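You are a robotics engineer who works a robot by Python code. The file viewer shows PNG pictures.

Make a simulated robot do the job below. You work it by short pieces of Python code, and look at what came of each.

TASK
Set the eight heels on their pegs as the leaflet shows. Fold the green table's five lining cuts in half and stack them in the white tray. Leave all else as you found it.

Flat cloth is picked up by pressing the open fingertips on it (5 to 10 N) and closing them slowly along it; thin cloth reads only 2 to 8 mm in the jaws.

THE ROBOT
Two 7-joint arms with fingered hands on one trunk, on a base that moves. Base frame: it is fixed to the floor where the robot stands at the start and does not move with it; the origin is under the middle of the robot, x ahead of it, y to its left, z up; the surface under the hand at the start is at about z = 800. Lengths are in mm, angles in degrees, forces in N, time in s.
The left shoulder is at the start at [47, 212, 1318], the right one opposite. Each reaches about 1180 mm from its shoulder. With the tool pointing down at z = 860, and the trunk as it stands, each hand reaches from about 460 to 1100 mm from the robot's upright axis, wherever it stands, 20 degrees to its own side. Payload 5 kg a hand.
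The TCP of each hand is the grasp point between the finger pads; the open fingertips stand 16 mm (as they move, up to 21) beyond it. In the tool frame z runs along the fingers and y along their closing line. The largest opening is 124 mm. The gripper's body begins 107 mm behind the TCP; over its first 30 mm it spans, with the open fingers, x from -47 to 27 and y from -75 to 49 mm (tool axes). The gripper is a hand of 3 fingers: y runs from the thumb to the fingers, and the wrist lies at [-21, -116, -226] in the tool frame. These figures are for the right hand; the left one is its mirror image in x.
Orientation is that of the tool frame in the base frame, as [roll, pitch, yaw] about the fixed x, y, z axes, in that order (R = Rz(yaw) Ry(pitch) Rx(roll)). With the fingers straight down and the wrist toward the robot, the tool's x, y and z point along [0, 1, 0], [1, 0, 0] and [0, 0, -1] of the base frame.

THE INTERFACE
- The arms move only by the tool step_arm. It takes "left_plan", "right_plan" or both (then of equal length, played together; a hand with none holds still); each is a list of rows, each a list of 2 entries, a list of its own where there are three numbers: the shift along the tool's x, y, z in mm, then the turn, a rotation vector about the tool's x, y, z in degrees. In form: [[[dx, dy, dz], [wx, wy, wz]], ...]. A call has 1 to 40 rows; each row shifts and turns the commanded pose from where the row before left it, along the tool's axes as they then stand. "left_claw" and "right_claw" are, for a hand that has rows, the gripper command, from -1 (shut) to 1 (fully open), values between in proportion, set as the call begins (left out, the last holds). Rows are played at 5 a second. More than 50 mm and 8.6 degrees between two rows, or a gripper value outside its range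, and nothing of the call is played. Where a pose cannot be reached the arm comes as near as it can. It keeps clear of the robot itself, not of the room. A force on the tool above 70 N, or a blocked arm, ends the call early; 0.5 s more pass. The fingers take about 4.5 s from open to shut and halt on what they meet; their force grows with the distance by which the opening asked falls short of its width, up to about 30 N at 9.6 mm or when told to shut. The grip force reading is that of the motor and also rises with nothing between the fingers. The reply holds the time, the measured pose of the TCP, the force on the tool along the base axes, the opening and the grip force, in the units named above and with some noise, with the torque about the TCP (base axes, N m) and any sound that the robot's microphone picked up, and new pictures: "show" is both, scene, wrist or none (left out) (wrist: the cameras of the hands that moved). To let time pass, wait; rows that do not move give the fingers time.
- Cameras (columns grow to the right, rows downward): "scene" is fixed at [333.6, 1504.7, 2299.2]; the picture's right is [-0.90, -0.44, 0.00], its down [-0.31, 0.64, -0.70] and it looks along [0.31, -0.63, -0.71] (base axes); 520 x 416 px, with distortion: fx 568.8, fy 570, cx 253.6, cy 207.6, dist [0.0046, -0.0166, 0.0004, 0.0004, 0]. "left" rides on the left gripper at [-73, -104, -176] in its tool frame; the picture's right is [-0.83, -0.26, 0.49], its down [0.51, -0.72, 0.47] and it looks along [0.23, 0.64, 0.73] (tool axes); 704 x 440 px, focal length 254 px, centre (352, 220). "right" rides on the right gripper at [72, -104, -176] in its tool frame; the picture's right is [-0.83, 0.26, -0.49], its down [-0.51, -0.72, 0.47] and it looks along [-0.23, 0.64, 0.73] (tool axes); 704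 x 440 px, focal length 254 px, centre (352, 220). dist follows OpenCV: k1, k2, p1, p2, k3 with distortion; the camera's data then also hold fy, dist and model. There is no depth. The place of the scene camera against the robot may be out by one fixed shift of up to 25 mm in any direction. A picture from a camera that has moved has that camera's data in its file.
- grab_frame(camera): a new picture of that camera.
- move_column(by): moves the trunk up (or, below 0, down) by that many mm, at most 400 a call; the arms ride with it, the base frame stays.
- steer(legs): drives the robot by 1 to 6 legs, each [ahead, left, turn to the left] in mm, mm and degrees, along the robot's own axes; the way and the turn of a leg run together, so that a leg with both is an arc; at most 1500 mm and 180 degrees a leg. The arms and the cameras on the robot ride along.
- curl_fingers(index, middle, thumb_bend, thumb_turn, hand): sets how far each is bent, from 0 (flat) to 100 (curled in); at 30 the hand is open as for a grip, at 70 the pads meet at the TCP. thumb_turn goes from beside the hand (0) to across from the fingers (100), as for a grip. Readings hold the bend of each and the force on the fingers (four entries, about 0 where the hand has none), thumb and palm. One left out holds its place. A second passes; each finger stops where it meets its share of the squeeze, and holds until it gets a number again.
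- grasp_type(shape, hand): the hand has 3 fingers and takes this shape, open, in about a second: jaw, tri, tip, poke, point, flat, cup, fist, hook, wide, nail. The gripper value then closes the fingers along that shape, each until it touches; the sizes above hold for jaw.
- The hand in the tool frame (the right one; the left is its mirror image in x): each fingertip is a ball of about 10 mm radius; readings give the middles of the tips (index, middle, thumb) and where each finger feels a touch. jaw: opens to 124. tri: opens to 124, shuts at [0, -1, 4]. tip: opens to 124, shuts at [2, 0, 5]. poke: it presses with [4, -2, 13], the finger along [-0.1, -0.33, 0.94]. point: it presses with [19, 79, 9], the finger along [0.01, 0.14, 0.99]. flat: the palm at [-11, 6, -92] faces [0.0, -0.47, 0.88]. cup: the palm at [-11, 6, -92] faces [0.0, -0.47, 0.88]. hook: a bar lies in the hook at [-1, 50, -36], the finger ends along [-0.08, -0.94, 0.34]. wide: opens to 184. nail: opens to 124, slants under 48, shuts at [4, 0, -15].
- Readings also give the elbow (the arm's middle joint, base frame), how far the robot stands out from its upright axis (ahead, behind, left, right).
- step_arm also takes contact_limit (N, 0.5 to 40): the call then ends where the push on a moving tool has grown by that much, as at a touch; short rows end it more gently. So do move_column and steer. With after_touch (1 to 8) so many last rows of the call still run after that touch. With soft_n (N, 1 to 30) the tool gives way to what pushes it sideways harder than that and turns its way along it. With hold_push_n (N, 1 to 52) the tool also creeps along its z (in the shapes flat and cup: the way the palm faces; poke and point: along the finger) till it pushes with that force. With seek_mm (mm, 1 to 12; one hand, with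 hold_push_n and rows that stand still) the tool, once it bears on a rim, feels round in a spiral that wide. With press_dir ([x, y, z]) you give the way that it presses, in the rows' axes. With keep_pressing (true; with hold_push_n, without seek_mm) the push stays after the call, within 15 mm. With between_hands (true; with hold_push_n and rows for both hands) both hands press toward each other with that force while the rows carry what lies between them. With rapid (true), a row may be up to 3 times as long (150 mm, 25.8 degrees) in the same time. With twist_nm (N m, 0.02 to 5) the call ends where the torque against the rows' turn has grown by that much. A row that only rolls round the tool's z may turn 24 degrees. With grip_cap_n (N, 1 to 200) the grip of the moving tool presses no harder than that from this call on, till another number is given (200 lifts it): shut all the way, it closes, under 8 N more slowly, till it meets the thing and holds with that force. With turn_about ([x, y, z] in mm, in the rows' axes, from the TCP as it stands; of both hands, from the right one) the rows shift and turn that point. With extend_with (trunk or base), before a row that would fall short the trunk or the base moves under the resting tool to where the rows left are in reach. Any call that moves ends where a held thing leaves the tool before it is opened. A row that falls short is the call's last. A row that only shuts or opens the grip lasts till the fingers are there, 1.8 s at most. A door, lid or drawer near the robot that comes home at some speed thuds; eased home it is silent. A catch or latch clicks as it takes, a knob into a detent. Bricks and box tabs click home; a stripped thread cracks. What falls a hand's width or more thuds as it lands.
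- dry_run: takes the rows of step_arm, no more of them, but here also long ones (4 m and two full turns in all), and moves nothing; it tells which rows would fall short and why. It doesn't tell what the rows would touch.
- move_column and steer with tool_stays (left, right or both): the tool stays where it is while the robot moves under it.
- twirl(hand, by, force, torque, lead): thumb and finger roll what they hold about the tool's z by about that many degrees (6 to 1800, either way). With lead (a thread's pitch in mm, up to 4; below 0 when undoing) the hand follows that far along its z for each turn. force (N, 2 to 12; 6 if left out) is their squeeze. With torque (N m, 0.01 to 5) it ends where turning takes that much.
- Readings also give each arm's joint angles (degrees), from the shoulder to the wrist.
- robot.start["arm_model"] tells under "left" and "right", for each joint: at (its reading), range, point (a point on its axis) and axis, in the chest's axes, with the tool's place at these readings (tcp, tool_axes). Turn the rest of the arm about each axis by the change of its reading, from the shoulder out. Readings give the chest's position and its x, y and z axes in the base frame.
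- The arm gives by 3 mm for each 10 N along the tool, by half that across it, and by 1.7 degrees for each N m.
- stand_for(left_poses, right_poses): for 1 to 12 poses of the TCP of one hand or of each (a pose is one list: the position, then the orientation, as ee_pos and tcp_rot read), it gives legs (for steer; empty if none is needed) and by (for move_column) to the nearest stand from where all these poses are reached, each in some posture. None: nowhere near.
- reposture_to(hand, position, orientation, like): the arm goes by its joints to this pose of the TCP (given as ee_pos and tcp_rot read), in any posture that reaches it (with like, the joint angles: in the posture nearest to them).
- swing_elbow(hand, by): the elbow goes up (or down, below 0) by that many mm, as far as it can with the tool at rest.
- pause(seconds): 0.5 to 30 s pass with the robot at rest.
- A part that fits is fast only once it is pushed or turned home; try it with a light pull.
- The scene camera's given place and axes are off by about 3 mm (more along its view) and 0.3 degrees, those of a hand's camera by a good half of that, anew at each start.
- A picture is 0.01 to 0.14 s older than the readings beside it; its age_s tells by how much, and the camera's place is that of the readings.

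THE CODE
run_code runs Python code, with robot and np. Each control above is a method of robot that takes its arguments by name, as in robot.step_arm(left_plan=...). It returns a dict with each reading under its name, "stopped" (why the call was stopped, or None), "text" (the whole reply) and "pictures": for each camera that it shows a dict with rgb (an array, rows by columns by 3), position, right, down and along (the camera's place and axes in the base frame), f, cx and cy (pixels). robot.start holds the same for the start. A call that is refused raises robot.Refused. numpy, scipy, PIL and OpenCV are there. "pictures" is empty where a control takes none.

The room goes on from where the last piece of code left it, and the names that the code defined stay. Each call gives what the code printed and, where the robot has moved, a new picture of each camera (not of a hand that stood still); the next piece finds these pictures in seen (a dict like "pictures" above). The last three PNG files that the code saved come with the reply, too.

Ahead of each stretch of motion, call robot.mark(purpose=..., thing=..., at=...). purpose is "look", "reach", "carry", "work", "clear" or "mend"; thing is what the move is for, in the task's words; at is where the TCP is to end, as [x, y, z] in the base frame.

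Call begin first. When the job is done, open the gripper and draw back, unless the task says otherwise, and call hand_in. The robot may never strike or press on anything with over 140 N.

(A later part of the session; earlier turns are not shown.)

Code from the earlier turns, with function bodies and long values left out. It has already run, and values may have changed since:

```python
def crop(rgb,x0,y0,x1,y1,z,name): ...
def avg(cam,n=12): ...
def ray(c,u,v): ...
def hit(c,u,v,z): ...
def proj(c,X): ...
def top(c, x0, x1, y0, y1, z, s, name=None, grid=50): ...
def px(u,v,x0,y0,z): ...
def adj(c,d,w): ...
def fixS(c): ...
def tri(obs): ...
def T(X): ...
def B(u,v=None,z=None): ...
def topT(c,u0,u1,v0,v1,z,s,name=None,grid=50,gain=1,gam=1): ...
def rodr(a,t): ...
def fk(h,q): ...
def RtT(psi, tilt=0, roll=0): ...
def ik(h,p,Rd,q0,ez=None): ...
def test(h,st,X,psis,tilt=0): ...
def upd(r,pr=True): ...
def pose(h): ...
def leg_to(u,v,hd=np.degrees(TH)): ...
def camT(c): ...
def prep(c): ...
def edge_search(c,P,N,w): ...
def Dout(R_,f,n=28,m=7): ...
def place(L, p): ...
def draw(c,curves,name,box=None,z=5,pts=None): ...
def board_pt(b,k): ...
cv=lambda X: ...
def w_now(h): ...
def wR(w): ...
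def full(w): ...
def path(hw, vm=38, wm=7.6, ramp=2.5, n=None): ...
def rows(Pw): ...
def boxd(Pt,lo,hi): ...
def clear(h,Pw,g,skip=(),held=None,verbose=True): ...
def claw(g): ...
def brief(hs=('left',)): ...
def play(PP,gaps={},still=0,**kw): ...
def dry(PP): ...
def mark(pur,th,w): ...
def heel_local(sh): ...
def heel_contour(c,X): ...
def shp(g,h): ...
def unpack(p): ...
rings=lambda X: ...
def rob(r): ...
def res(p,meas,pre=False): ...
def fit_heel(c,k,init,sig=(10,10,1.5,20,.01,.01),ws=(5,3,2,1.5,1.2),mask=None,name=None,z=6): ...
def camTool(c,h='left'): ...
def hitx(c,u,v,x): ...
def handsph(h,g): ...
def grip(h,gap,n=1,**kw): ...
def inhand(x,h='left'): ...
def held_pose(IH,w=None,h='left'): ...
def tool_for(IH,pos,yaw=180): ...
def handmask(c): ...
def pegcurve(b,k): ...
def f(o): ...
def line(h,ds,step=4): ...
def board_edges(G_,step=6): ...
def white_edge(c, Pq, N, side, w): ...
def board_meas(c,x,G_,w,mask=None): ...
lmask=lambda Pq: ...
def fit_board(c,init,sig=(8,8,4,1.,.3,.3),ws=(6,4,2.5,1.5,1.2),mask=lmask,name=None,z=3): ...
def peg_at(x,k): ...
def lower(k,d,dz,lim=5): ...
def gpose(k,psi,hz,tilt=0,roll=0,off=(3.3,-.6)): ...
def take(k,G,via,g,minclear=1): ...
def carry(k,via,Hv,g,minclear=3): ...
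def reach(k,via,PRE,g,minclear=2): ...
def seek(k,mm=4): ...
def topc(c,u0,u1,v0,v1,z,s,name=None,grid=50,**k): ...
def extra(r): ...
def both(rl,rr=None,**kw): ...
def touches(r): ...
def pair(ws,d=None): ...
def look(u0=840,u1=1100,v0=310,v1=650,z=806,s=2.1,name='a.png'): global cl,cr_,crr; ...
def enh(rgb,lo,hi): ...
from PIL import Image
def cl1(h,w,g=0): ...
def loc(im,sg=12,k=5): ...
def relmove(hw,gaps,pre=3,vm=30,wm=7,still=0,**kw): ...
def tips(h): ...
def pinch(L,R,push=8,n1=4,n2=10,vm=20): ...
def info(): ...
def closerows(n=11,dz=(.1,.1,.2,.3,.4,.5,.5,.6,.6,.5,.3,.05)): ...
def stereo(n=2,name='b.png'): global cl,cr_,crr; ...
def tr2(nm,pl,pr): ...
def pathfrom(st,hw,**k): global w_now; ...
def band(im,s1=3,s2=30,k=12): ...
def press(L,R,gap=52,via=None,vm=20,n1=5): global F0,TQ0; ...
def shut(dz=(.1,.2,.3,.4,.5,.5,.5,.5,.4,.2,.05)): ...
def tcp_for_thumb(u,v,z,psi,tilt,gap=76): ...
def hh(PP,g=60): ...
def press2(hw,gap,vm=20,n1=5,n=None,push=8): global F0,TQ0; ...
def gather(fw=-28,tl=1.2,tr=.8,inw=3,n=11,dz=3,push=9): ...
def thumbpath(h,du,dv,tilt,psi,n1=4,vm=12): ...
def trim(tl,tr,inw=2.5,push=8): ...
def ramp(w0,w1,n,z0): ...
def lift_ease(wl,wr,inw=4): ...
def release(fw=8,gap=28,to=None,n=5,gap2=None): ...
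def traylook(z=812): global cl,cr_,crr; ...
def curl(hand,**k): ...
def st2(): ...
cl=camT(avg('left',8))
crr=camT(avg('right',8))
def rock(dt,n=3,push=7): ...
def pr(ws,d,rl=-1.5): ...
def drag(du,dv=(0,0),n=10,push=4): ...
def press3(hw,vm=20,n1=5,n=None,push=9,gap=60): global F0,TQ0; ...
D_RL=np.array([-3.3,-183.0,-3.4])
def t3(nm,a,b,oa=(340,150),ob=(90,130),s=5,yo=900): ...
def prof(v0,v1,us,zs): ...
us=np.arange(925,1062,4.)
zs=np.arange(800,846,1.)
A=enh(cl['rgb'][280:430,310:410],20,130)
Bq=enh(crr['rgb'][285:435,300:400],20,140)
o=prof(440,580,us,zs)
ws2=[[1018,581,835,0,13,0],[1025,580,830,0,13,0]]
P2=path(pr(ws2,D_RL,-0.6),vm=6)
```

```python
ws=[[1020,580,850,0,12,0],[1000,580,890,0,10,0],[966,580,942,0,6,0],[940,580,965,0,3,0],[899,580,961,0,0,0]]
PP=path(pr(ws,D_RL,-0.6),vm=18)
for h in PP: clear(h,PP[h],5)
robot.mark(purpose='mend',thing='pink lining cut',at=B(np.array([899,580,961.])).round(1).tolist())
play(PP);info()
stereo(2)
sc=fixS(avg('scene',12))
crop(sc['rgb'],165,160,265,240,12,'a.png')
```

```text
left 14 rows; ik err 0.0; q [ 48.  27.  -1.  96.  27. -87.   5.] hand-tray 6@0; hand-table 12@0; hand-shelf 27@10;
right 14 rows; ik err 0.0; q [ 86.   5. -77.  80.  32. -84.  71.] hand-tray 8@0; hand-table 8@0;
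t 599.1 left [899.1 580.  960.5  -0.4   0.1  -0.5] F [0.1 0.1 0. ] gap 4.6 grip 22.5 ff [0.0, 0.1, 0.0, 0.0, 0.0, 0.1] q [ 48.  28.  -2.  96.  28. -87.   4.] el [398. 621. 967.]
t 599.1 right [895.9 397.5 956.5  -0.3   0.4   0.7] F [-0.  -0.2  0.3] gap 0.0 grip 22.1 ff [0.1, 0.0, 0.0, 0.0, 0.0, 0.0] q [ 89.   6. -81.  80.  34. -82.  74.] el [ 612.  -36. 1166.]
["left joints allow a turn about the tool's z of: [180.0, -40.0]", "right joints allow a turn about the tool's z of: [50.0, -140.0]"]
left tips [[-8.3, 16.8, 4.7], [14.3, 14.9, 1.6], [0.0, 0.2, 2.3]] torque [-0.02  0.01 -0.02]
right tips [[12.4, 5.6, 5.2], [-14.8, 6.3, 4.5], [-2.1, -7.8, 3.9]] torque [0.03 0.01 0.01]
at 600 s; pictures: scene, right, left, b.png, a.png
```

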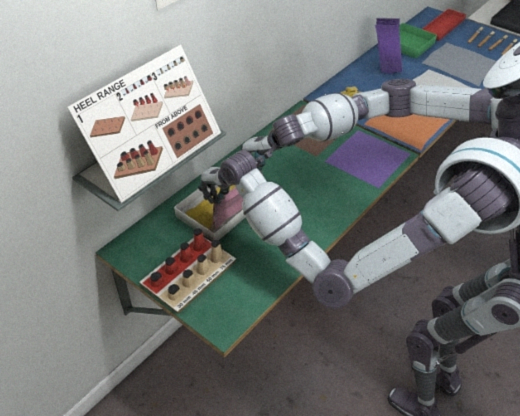

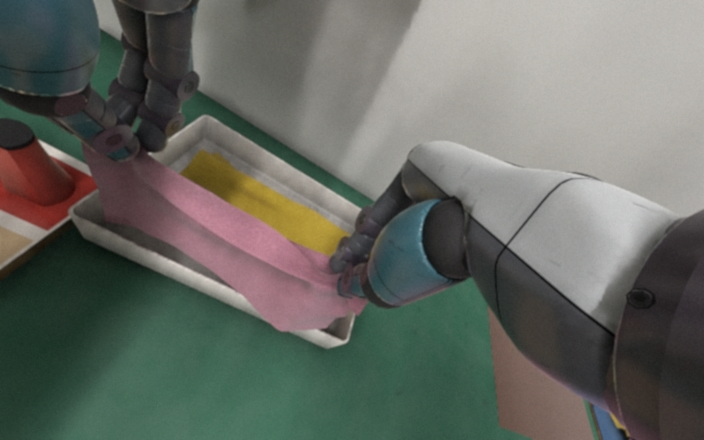

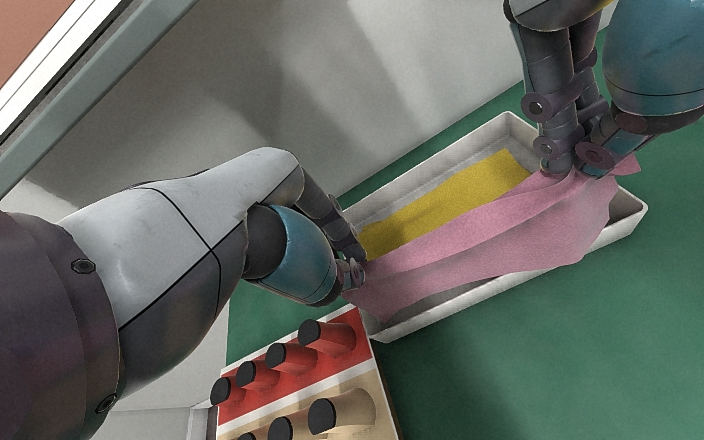

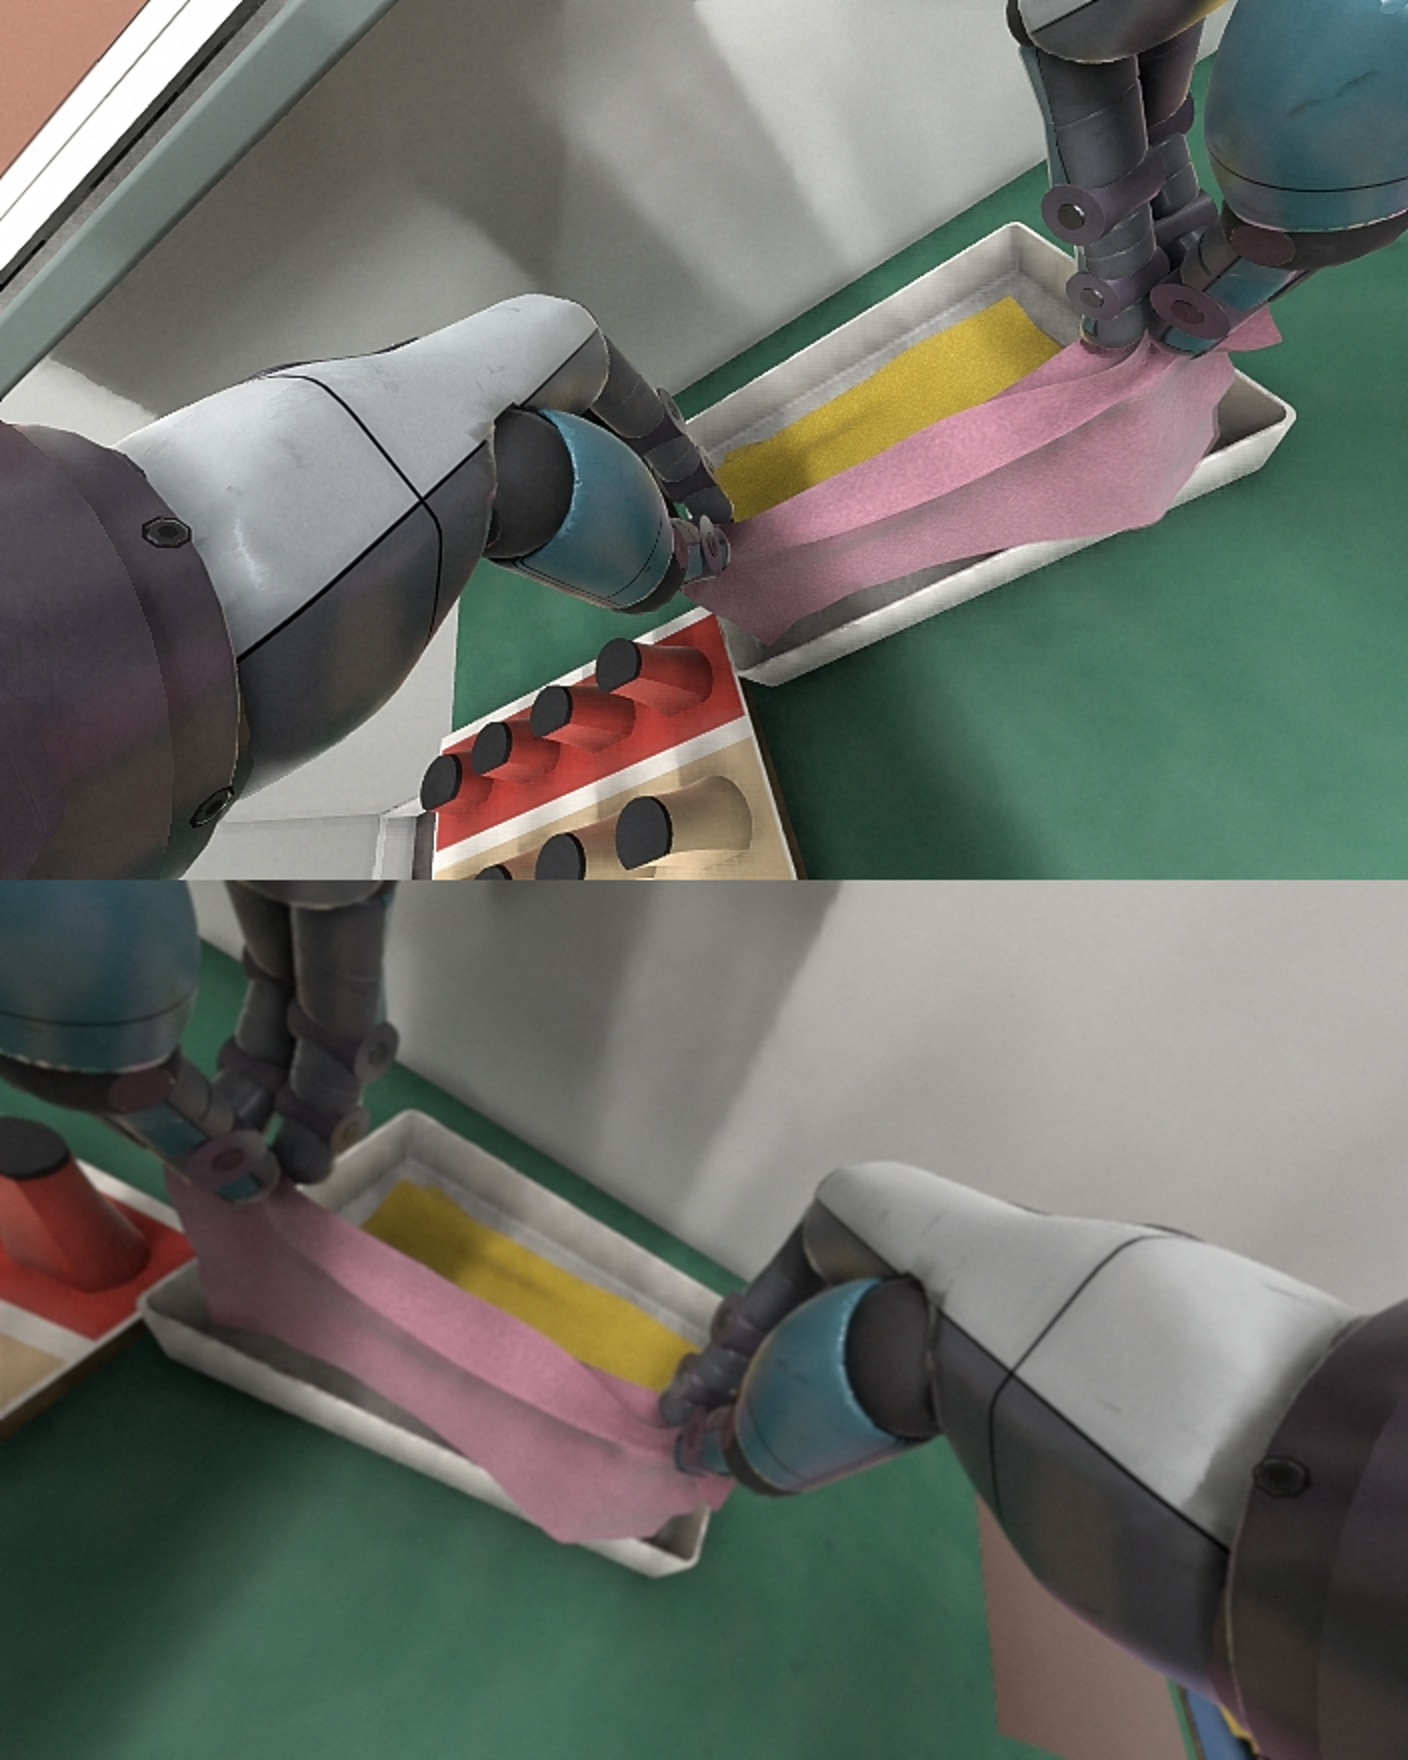

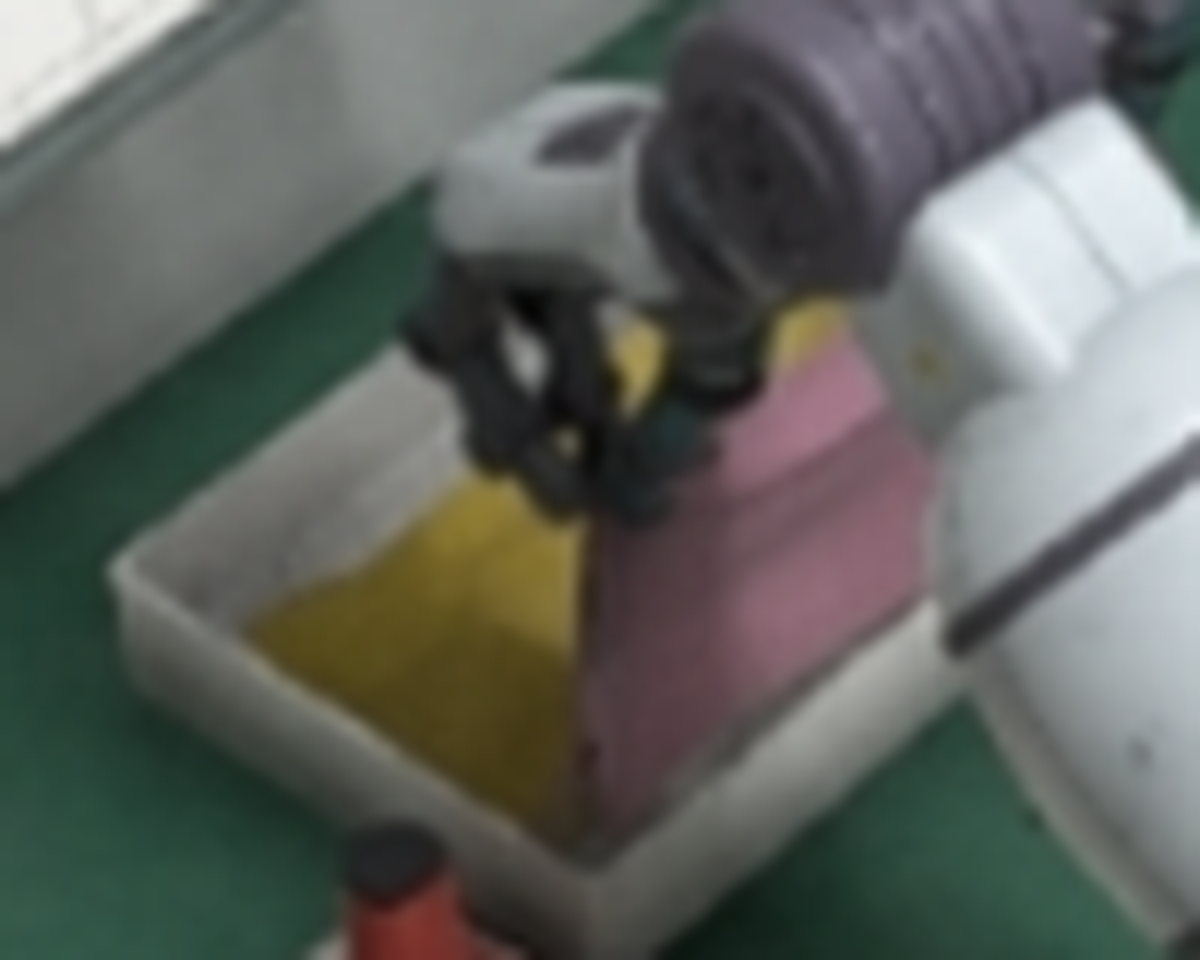

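```python
stereo(8)
A=enh(cl['rgb'][180:300,500:660],30,220);Bq=enh(crr['rgb'][260:380,220:380],30,200)
Image.fromarray(np.vstack([A,Bq])).resize((160*7,240*7),Image.BICUBIC).save('b.png')
tr2('NL',(772,645),(212,1325))
tr2('NR b',(1160,522),(562,1543))
tr2('NR a',(1219,440),(653,1538))
```

```text
NL [898.5 613.7 813.8] [0.28, 0.34]
NR b [868.6 397.6 820.7] [0.48, 0.43]
NR a [899.5 337.2 796.6] [0.82, 0.68]
at 600 s; pictures: b.png
```

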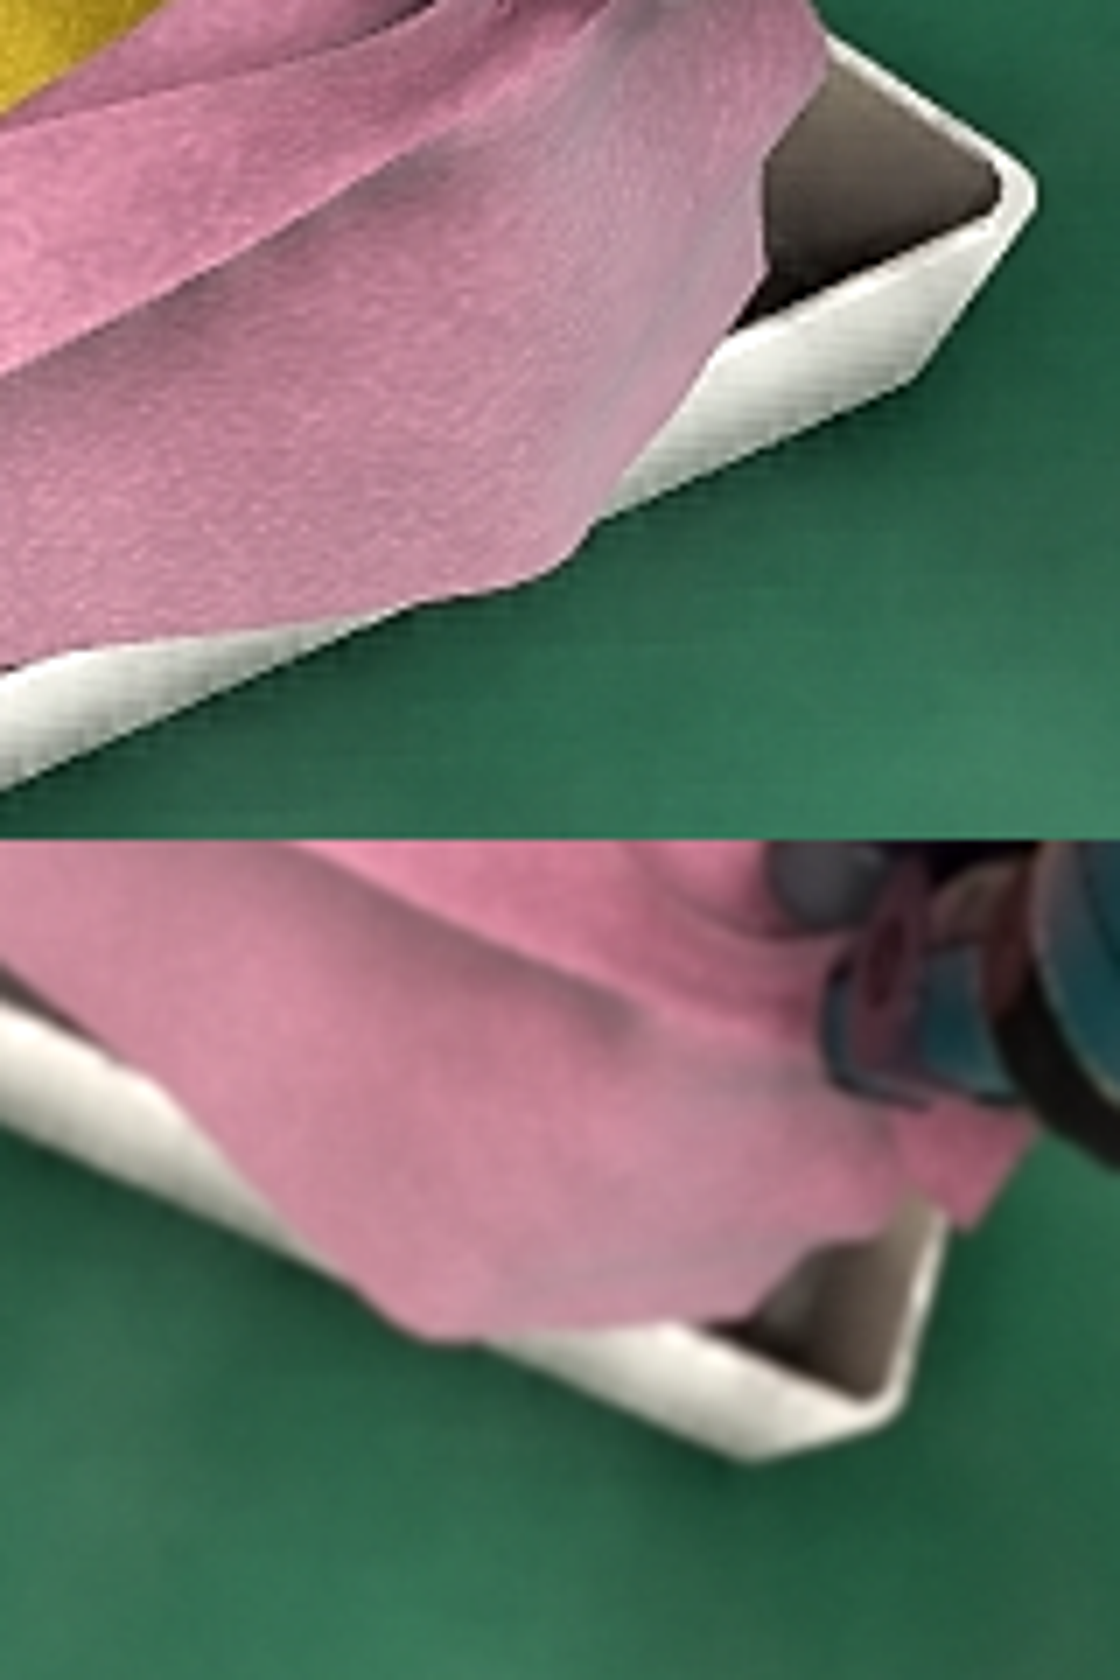

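```python
ws2=[[902,578,945,0,1,0],[917,578,928,0,3,0],[949,578,908,0,6,0],[992,578,880,0,8,0],[1024,578,848,0,9,0]]
P2=path(pr(ws2,D_RL,-0.6),vm=13)
for h in P2: clear(h,P2[h],5); clear(h,P2[h][-1:],24)
robot.mark(purpose='carry',thing='pink lining cut',at=B(np.array([1024,578,848.])).round(1).tolist())
play(P2);info()
stereo(2);traylook(806)
```

```text
left 16 rows; ik err 0.0; q [ 53.  21.  -5.  72.  23. -59.  -2.] hand-tray 12@16; hand-table 30@16;
left 0 rows; ik err 0.0; q [ 53.  21.  -5.  72.  23. -59.  -2.] hand-tray 5@0; hand-table 29@0;
right 16 rows; ik err 0.0; q [ 85.  -3. -85.  52.  24. -58.  72.] hand-tray 14@16; hand-table 27@16;
right 0 rows; ik err 0.0; q [ 86.  -3. -86.  52.  25. -58.  72.] hand-tray 7@0; hand-table 25@0;
t 603.2 left [1024.   578.8  848.    -0.     8.7   -0.6] F [-0.1 -0.4  0. ] gap 4.6 grip 21.9 ff [0.0, 0.0, 0.0, 0.0, 0.1, 0.0] q [ 53.  21.  -4.  71.  23. -59.  -3.] el [441. 570. 971.]
t 603.2 right [1020.2  394.6  843.9    0.3    9.     0.4] F [-0.2 -0.   0.3] gap 0.0 grip 22.1 ff [0.1, 0.0, 0.0, 0.0, 0.0, 0.0] q [ 85.  -3. -85.  52.  24. -58.  71.] el [ 596.   34. 1134.]
["left joints allow a turn about the tool's z of: [80.0, -40.0]", "right joints allow a turn about the tool's z of: [40.0, -80.0]"]
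left tips [[-8.3, 16.8, 4.7], [14.3, 14.9, 1.6], [0.0, 0.2, 2.3]] torque [0.05 0.   0.03]
right tips [[12.4, 5.6, 5.2], [-14.8, 6.3, 4.5], [-1.8, -8.4, 4.8]] torque [ 0.03 -0.    0.03]
at 603 s; pictures: scene, right, left, b.png, a.png
```

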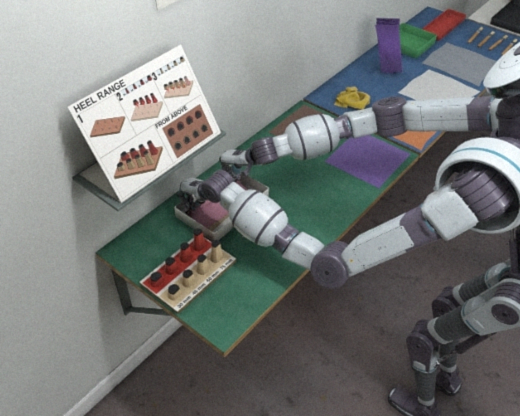

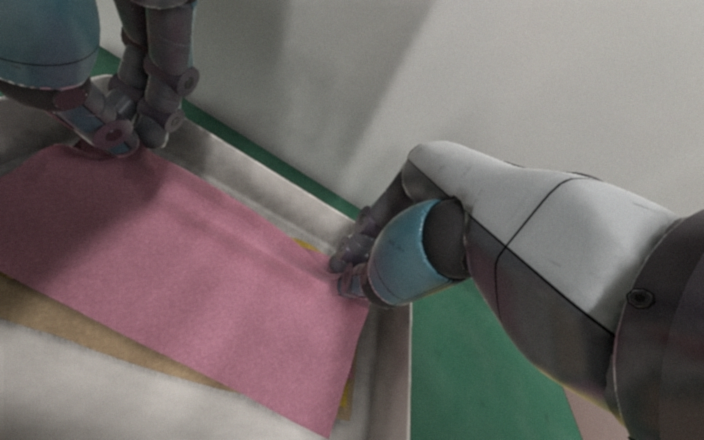

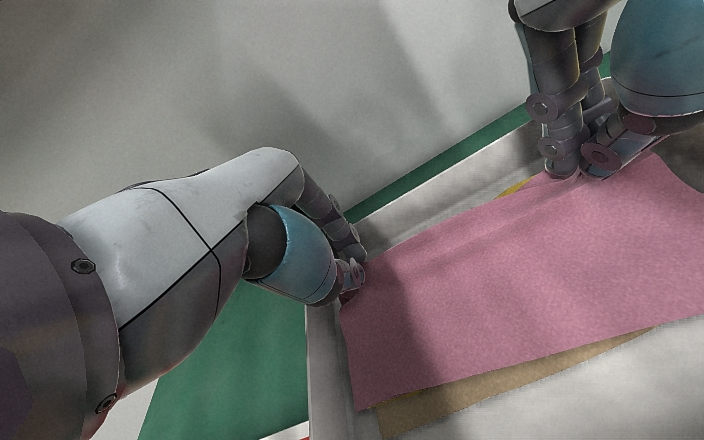

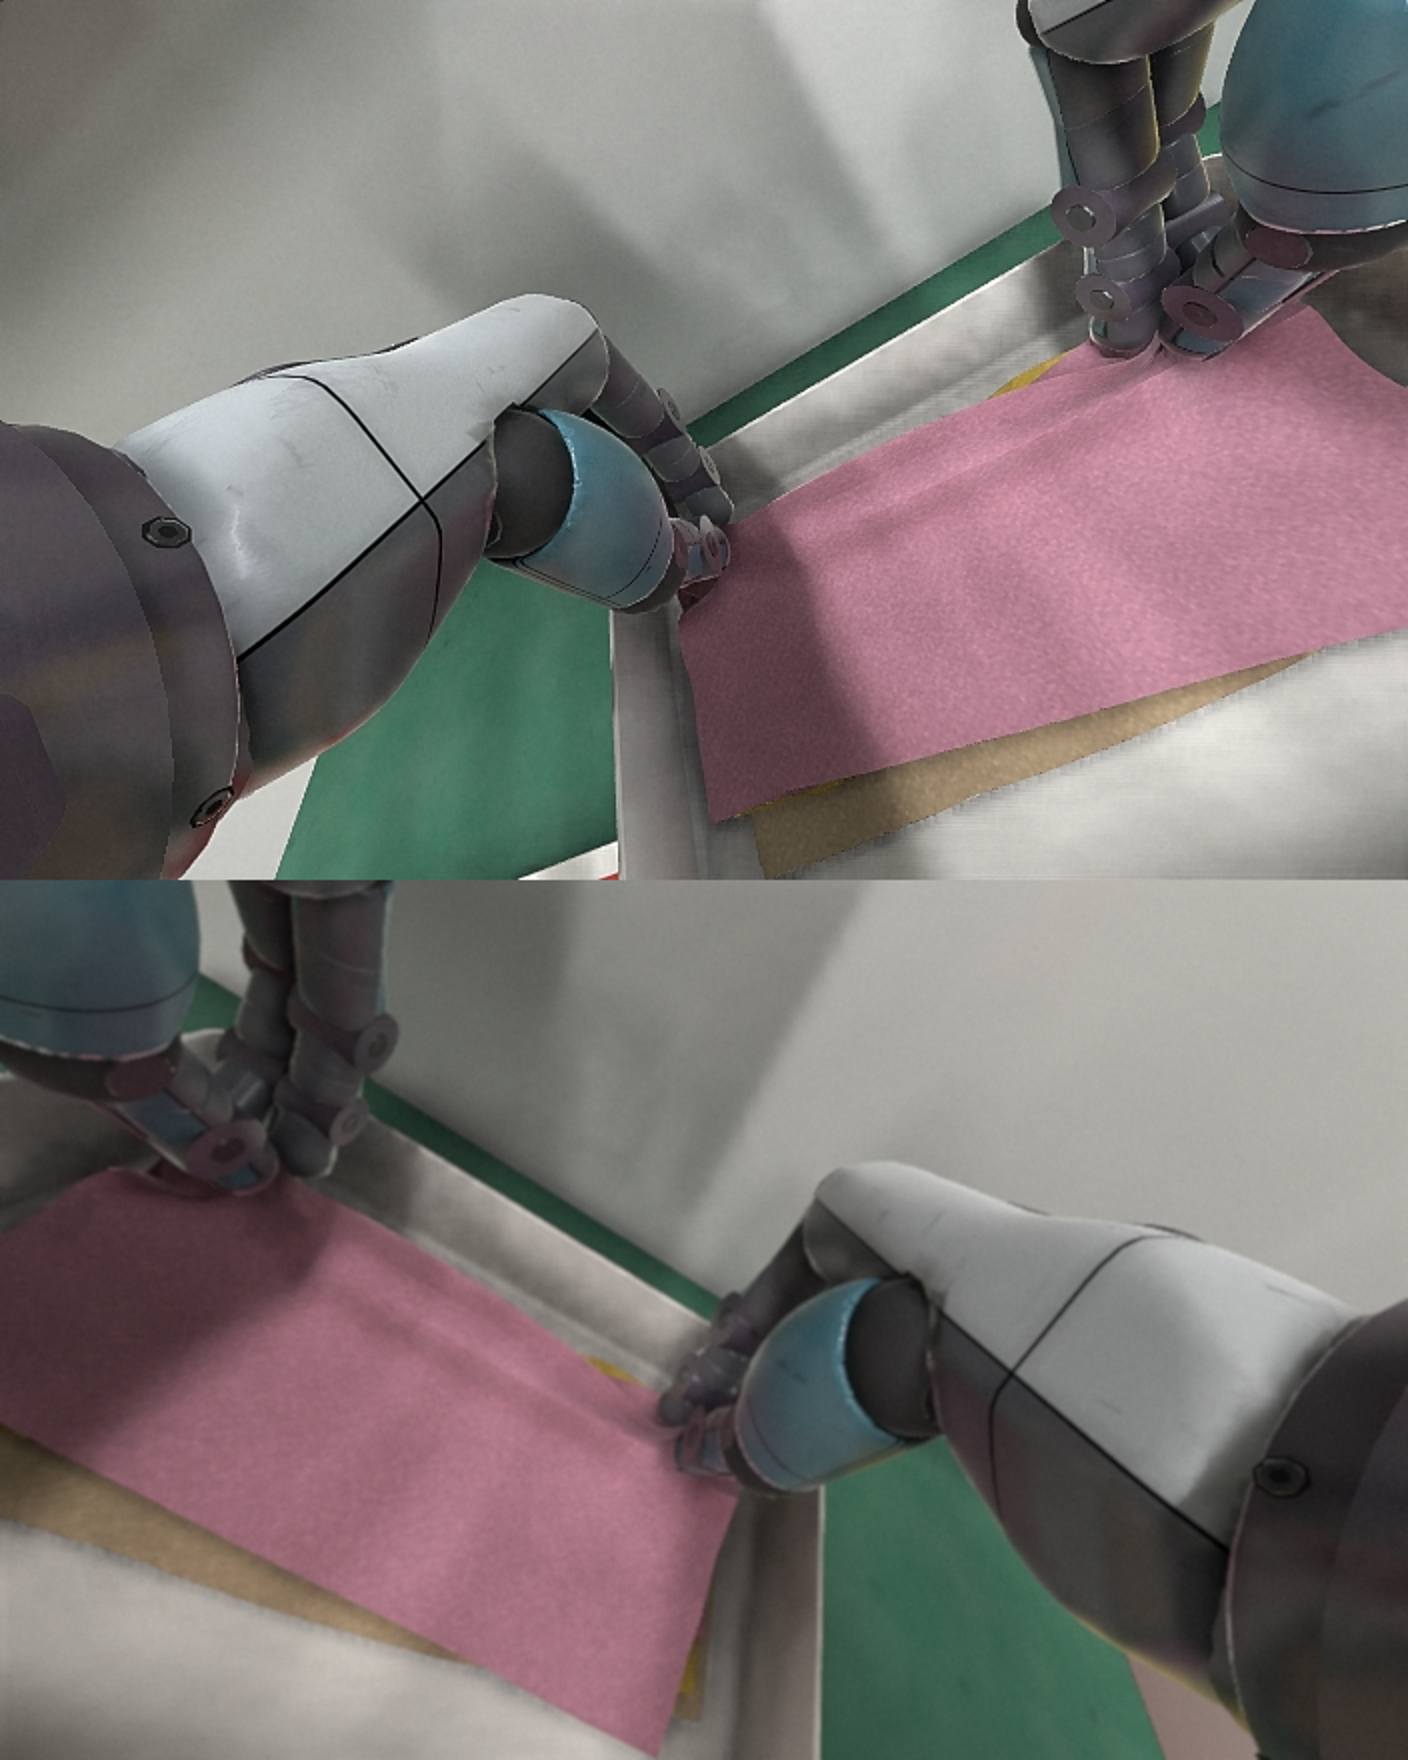

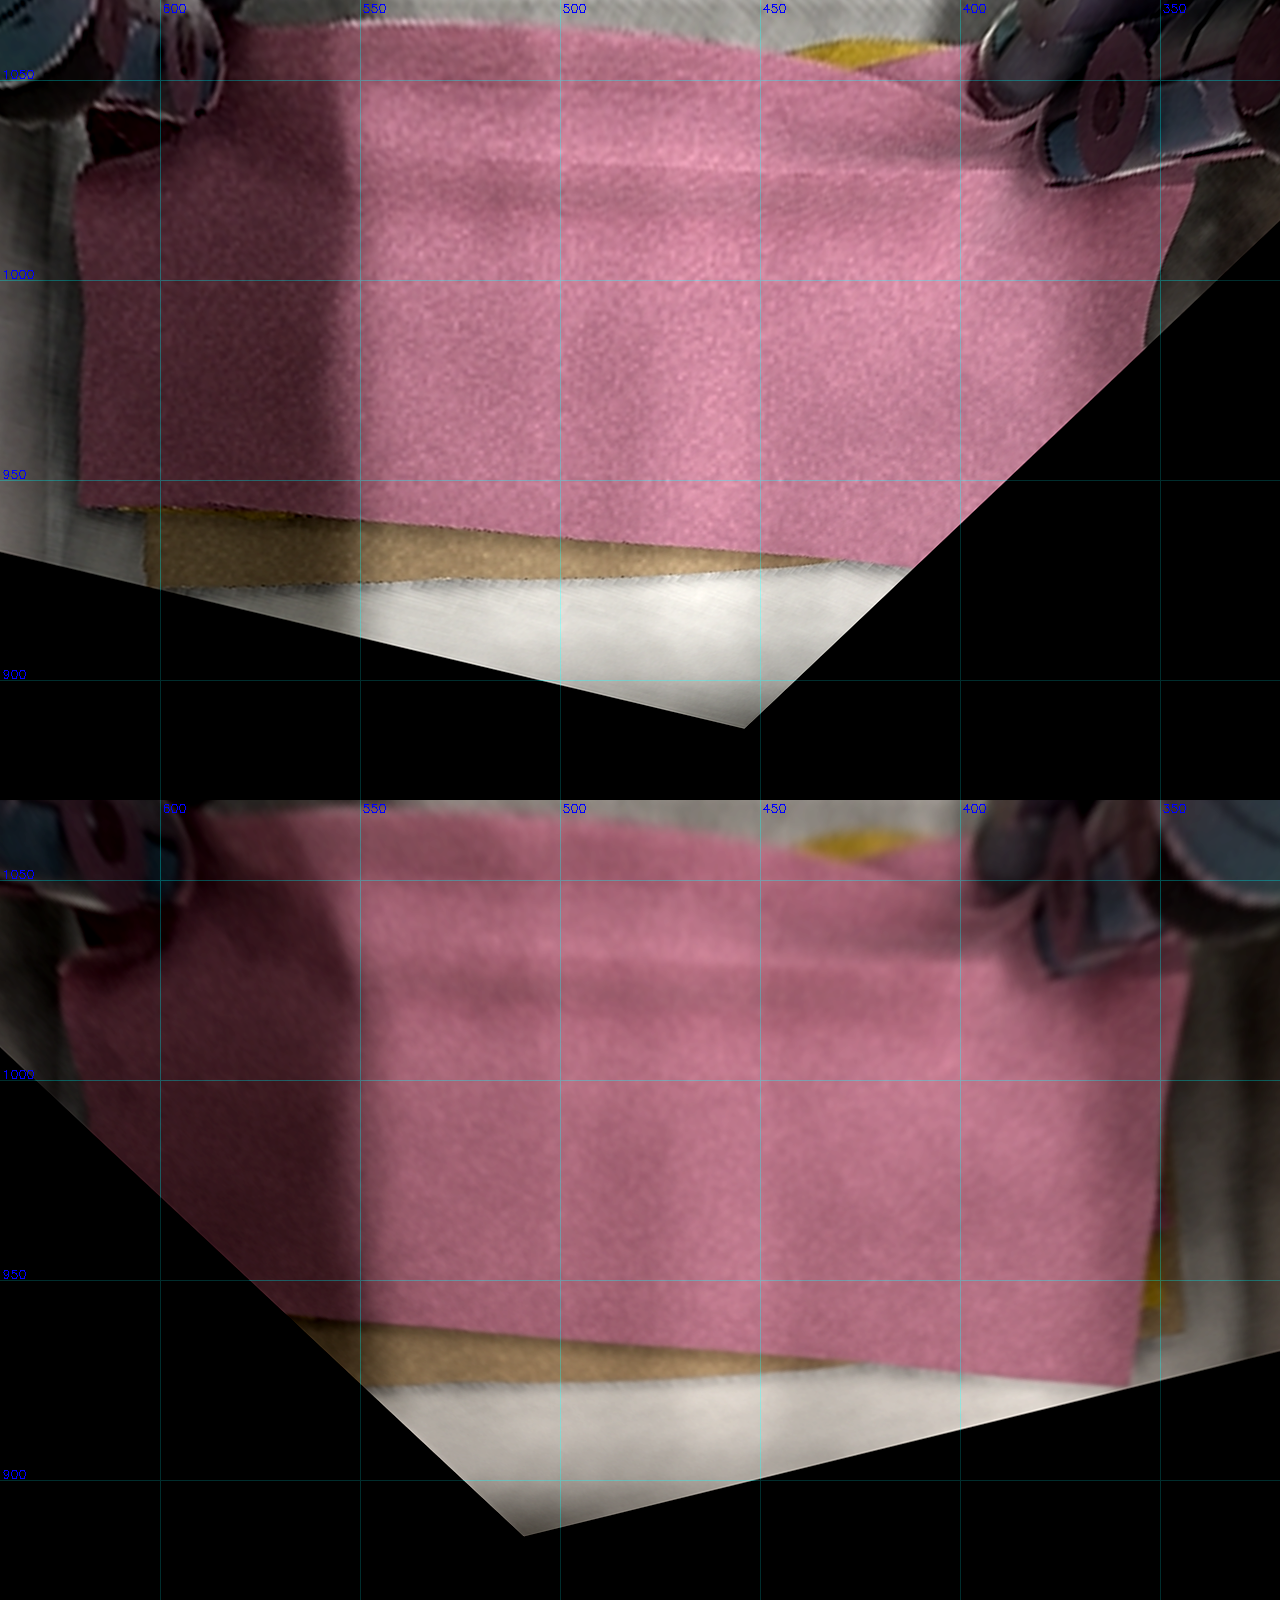

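```python
stereo(16)
A=enh(cl['rgb'][280:430,310:410],20,130);Bq=enh(crr['rgb'][290:440,295:395],20,130)
Image.fromarray(np.hstack([A,Bq])).resize((200*8,150*8),Image.BICUBIC).save('b.png')
A=enh(cl['rgb'][130:230,520:700],30,170)
Image.fromarray(A).resize((180*8,100*8),Image.BICUBIC).save('a.png')
```

```text
at 603 s; pictures: b.png, a.png
```

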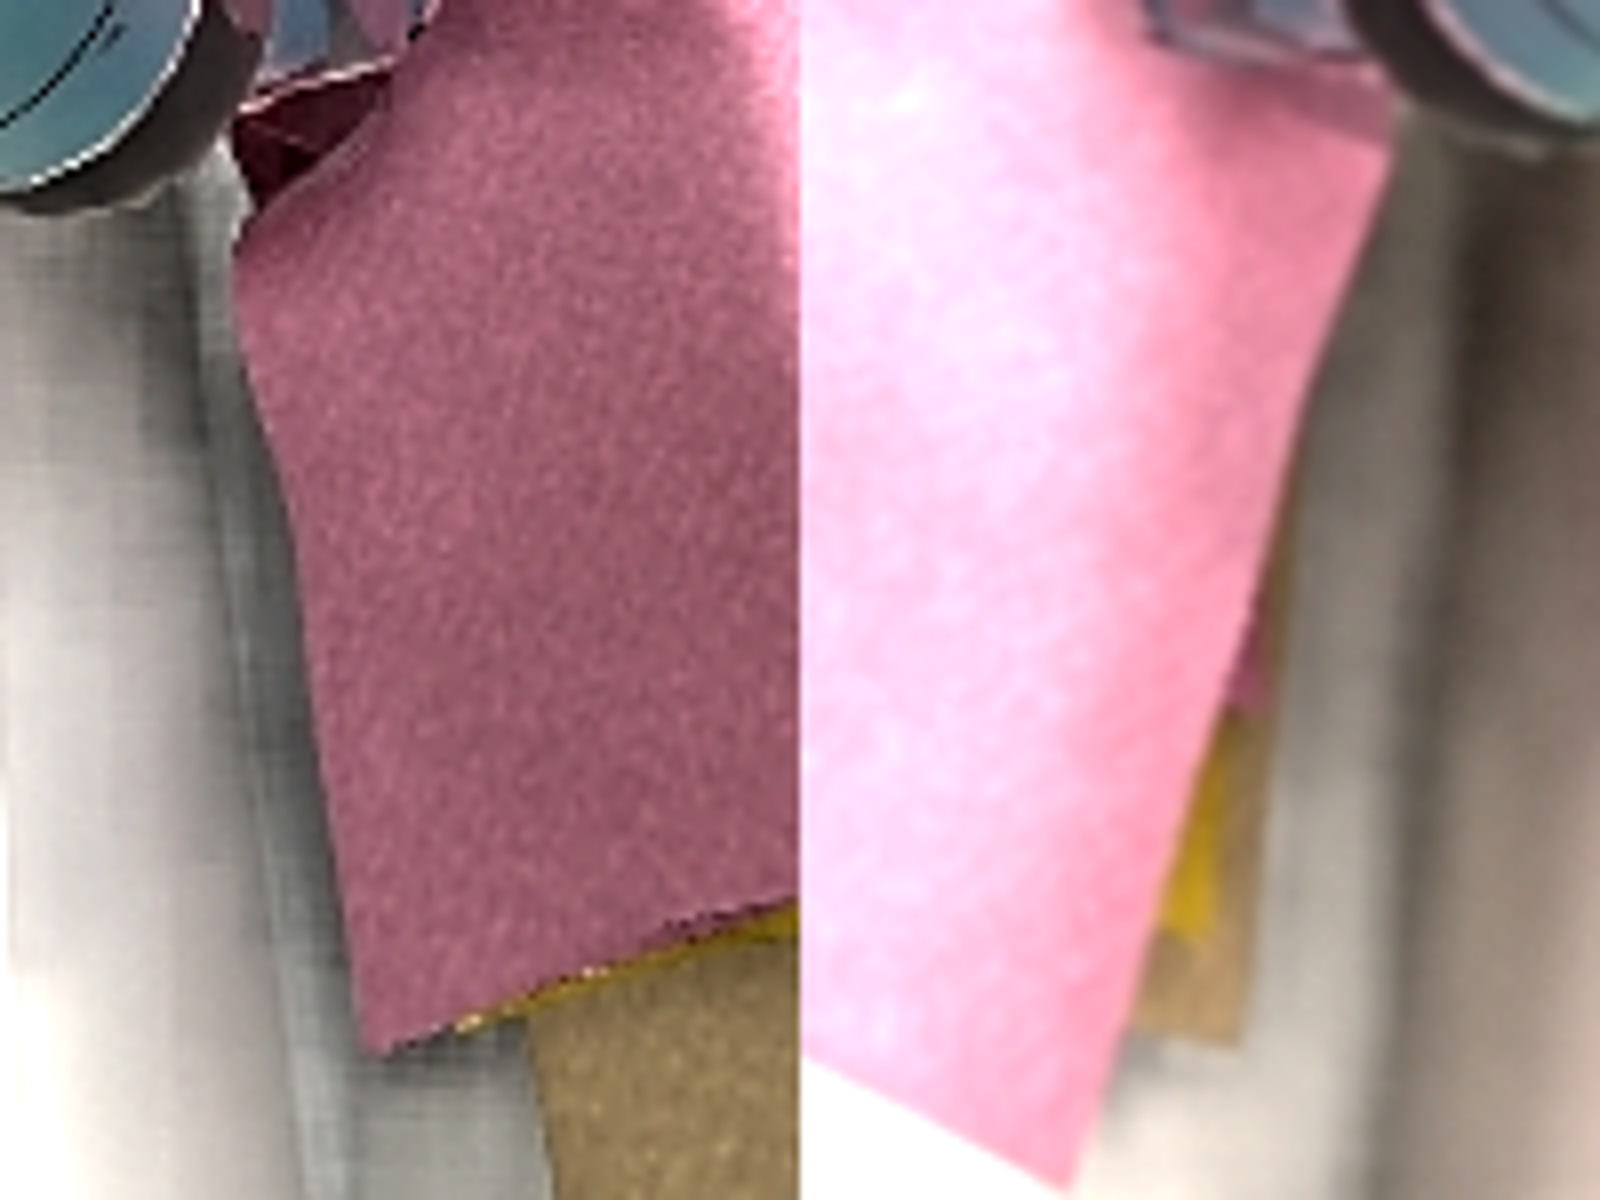

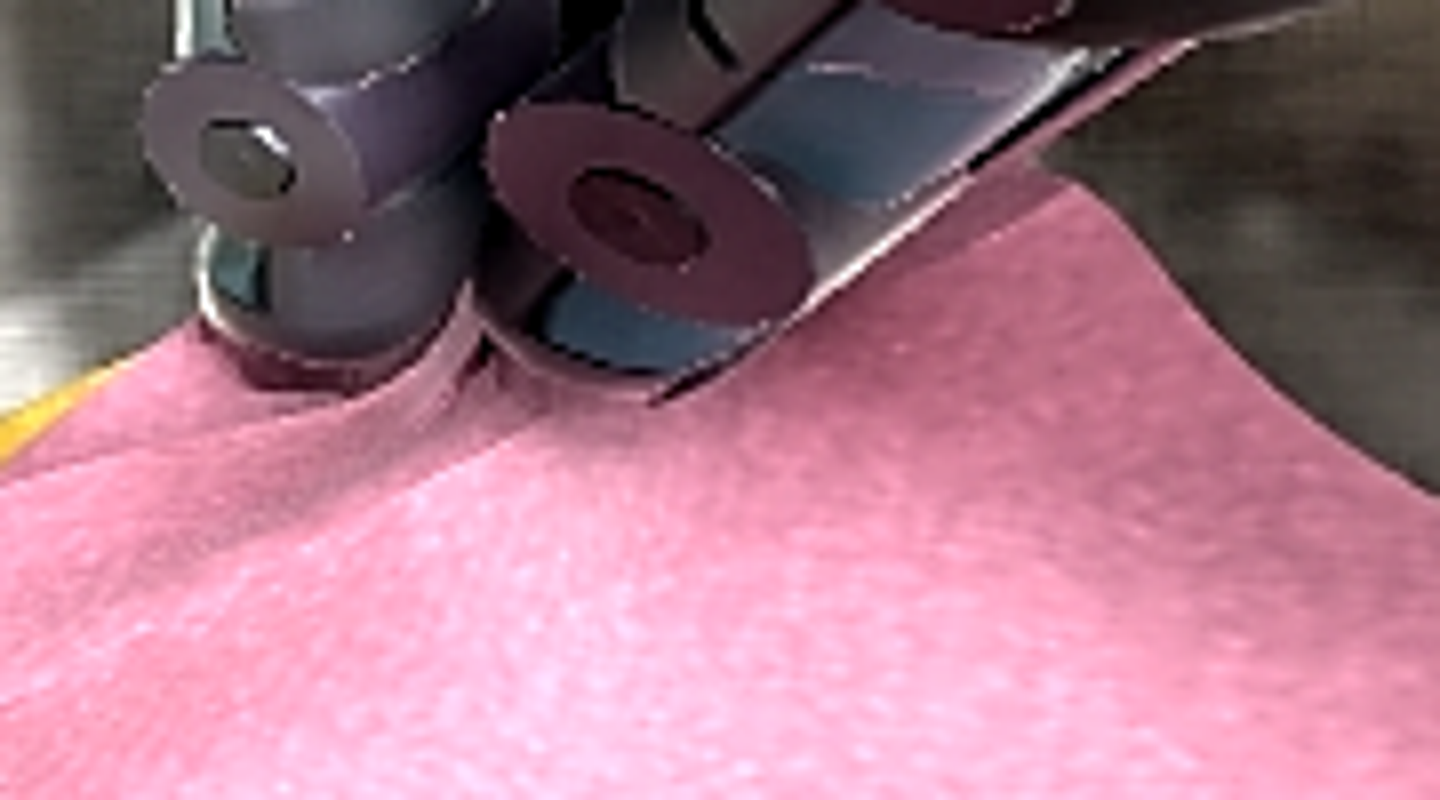

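```python
ws=[[1000,578,890,0,7,0],[966,578,942,0,4,0],[938,578,965,0,2,0],[899,578,961,0,0,0]]
PP=path(pr(ws,D_RL,-0.6),vm=18)
for h in PP: clear(h,PP[h],5)
robot.mark(purpose='mend',thing='pink lining cut',at=B(np.array([1019,577,843.])).round(1).tolist())
play(PP,still=1)
wl=[[902,577,945,0,1,0],[917,577,928,0,3,0],[947,577,907,0,5,0],[988,577,878,0,7,0],[1019,577,843,0,8,0]]
hw=pr(wl,D_RL,-0.6)
for x,d in zip(hw['right'],(1,3,7,12,16)): x[0]-=d
P2=path(hw,vm=13)
for h in P2: clear(h,P2[h],5); clear(h,P2[h][-1:],30)
print(hh(P2,5))
play(P2);info()
stereo(2);traylook(806)
```

```text
left 13 rows; ik err 0.0; q [ 48.  27.  -1.  96.  27. -87.   4.] hand-tray 12@0; hand-shelf 27@9; hand-table 30@0;
right 13 rows; ik err 0.0; q [ 89.   6. -81.  81.  35. -82.  74.] hand-tray 14@0; hand-table 26@0;
t 606.2 left [898.5 578.4 960.4   0.3   0.4  -0.7] F [ 0.3  0.2 -0.1] gap 4.6 grip 21.6 ff [0.0, 0.1, 0.0, 0.1, 0.0, 0.1] q [ 47.  27.  -1.  96.  27. -87.   5.] el [397. 617. 964.]
t 606.2 right [896.2 396.1 958.3  -0.4  -0.3   0.6] F [ 0.3 -0.   0.2] gap 0.0 grip 21.7 ff [0.0, 0.1, 0.0, 0.0, 0.0, 0.1] q [ 89.   6. -81.  80.  35. -82.  74.] el [ 612.  -37. 1168.]
["left joints allow a turn about the tool's z of: [180.0, -40.0]", "right joints allow a turn about the tool's z of: [90.0, -140.0]"]
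left 16 rows; ik err 0.0; q [ 52.  21.  -4.  72.  23. -60.  -2.] hand-tray 14@16; hand-table 25@16;
left 0 rows; ik err 0.0; q [ 52.  21.  -5.  72.  23. -60.  -2.] hand-tray 5@0; hand-table 24@0;
right 16 rows; ik err 0.0; q [ 85.  -1. -85.  57.  24. -61.  73.] hand-table 22@16; hand-tray 29@16;
right 0 rows; ik err 0.0; q [ 85.  -1. -86.  57.  25. -61.  73.] hand-table 20@0; hand-tray 22@0;
(np.float64(16.7), 0, (np.int64(36), np.int64(36)), 40)
t 610.6 left [1018.   576.5  843.5   -0.3    7.8   -0.3] F [-0.2 -0.4  0.2] gap 4.6 grip 22.9 ff [0.1, 0.0, 0.0, 0.1, 0.0, 0.1] q [ 52.  21.  -5.  72.  23. -60.  -2.] el [438. 572. 968.]
t 610.6 right [999.5 393.4 840.3   0.3   8.1   0.5] F [-0.3 -0.2  0.4] gap 0.0 grip 21.8 ff [0.0, 0.0, 0.0, 0.1, 0.1, 0.0] q [ 85.  -1. -85.  57.  24. -61.  73.] el [ 596.   18. 1128.]
["left joints allow a turn about the tool's z of: [80.0, -40.0]", "right joints allow a turn about the tool's z of: [50.0, -90.0]"]
left tips [[-8.3, 16.8, 4.7], [14.3, 14.9, 1.6], [0.0, 0.2, 2.3]] torque [ 0.01 -0.01  0.02]
right tips [[12.4, 5.6, 5.2], [-14.8, 6.3, 4.5], [-1.6, -7.3, 3.7]] torque [ 0.07 -0.01  0.04]
at 611 s; pictures: scene, right, left, b.png, a.png
```

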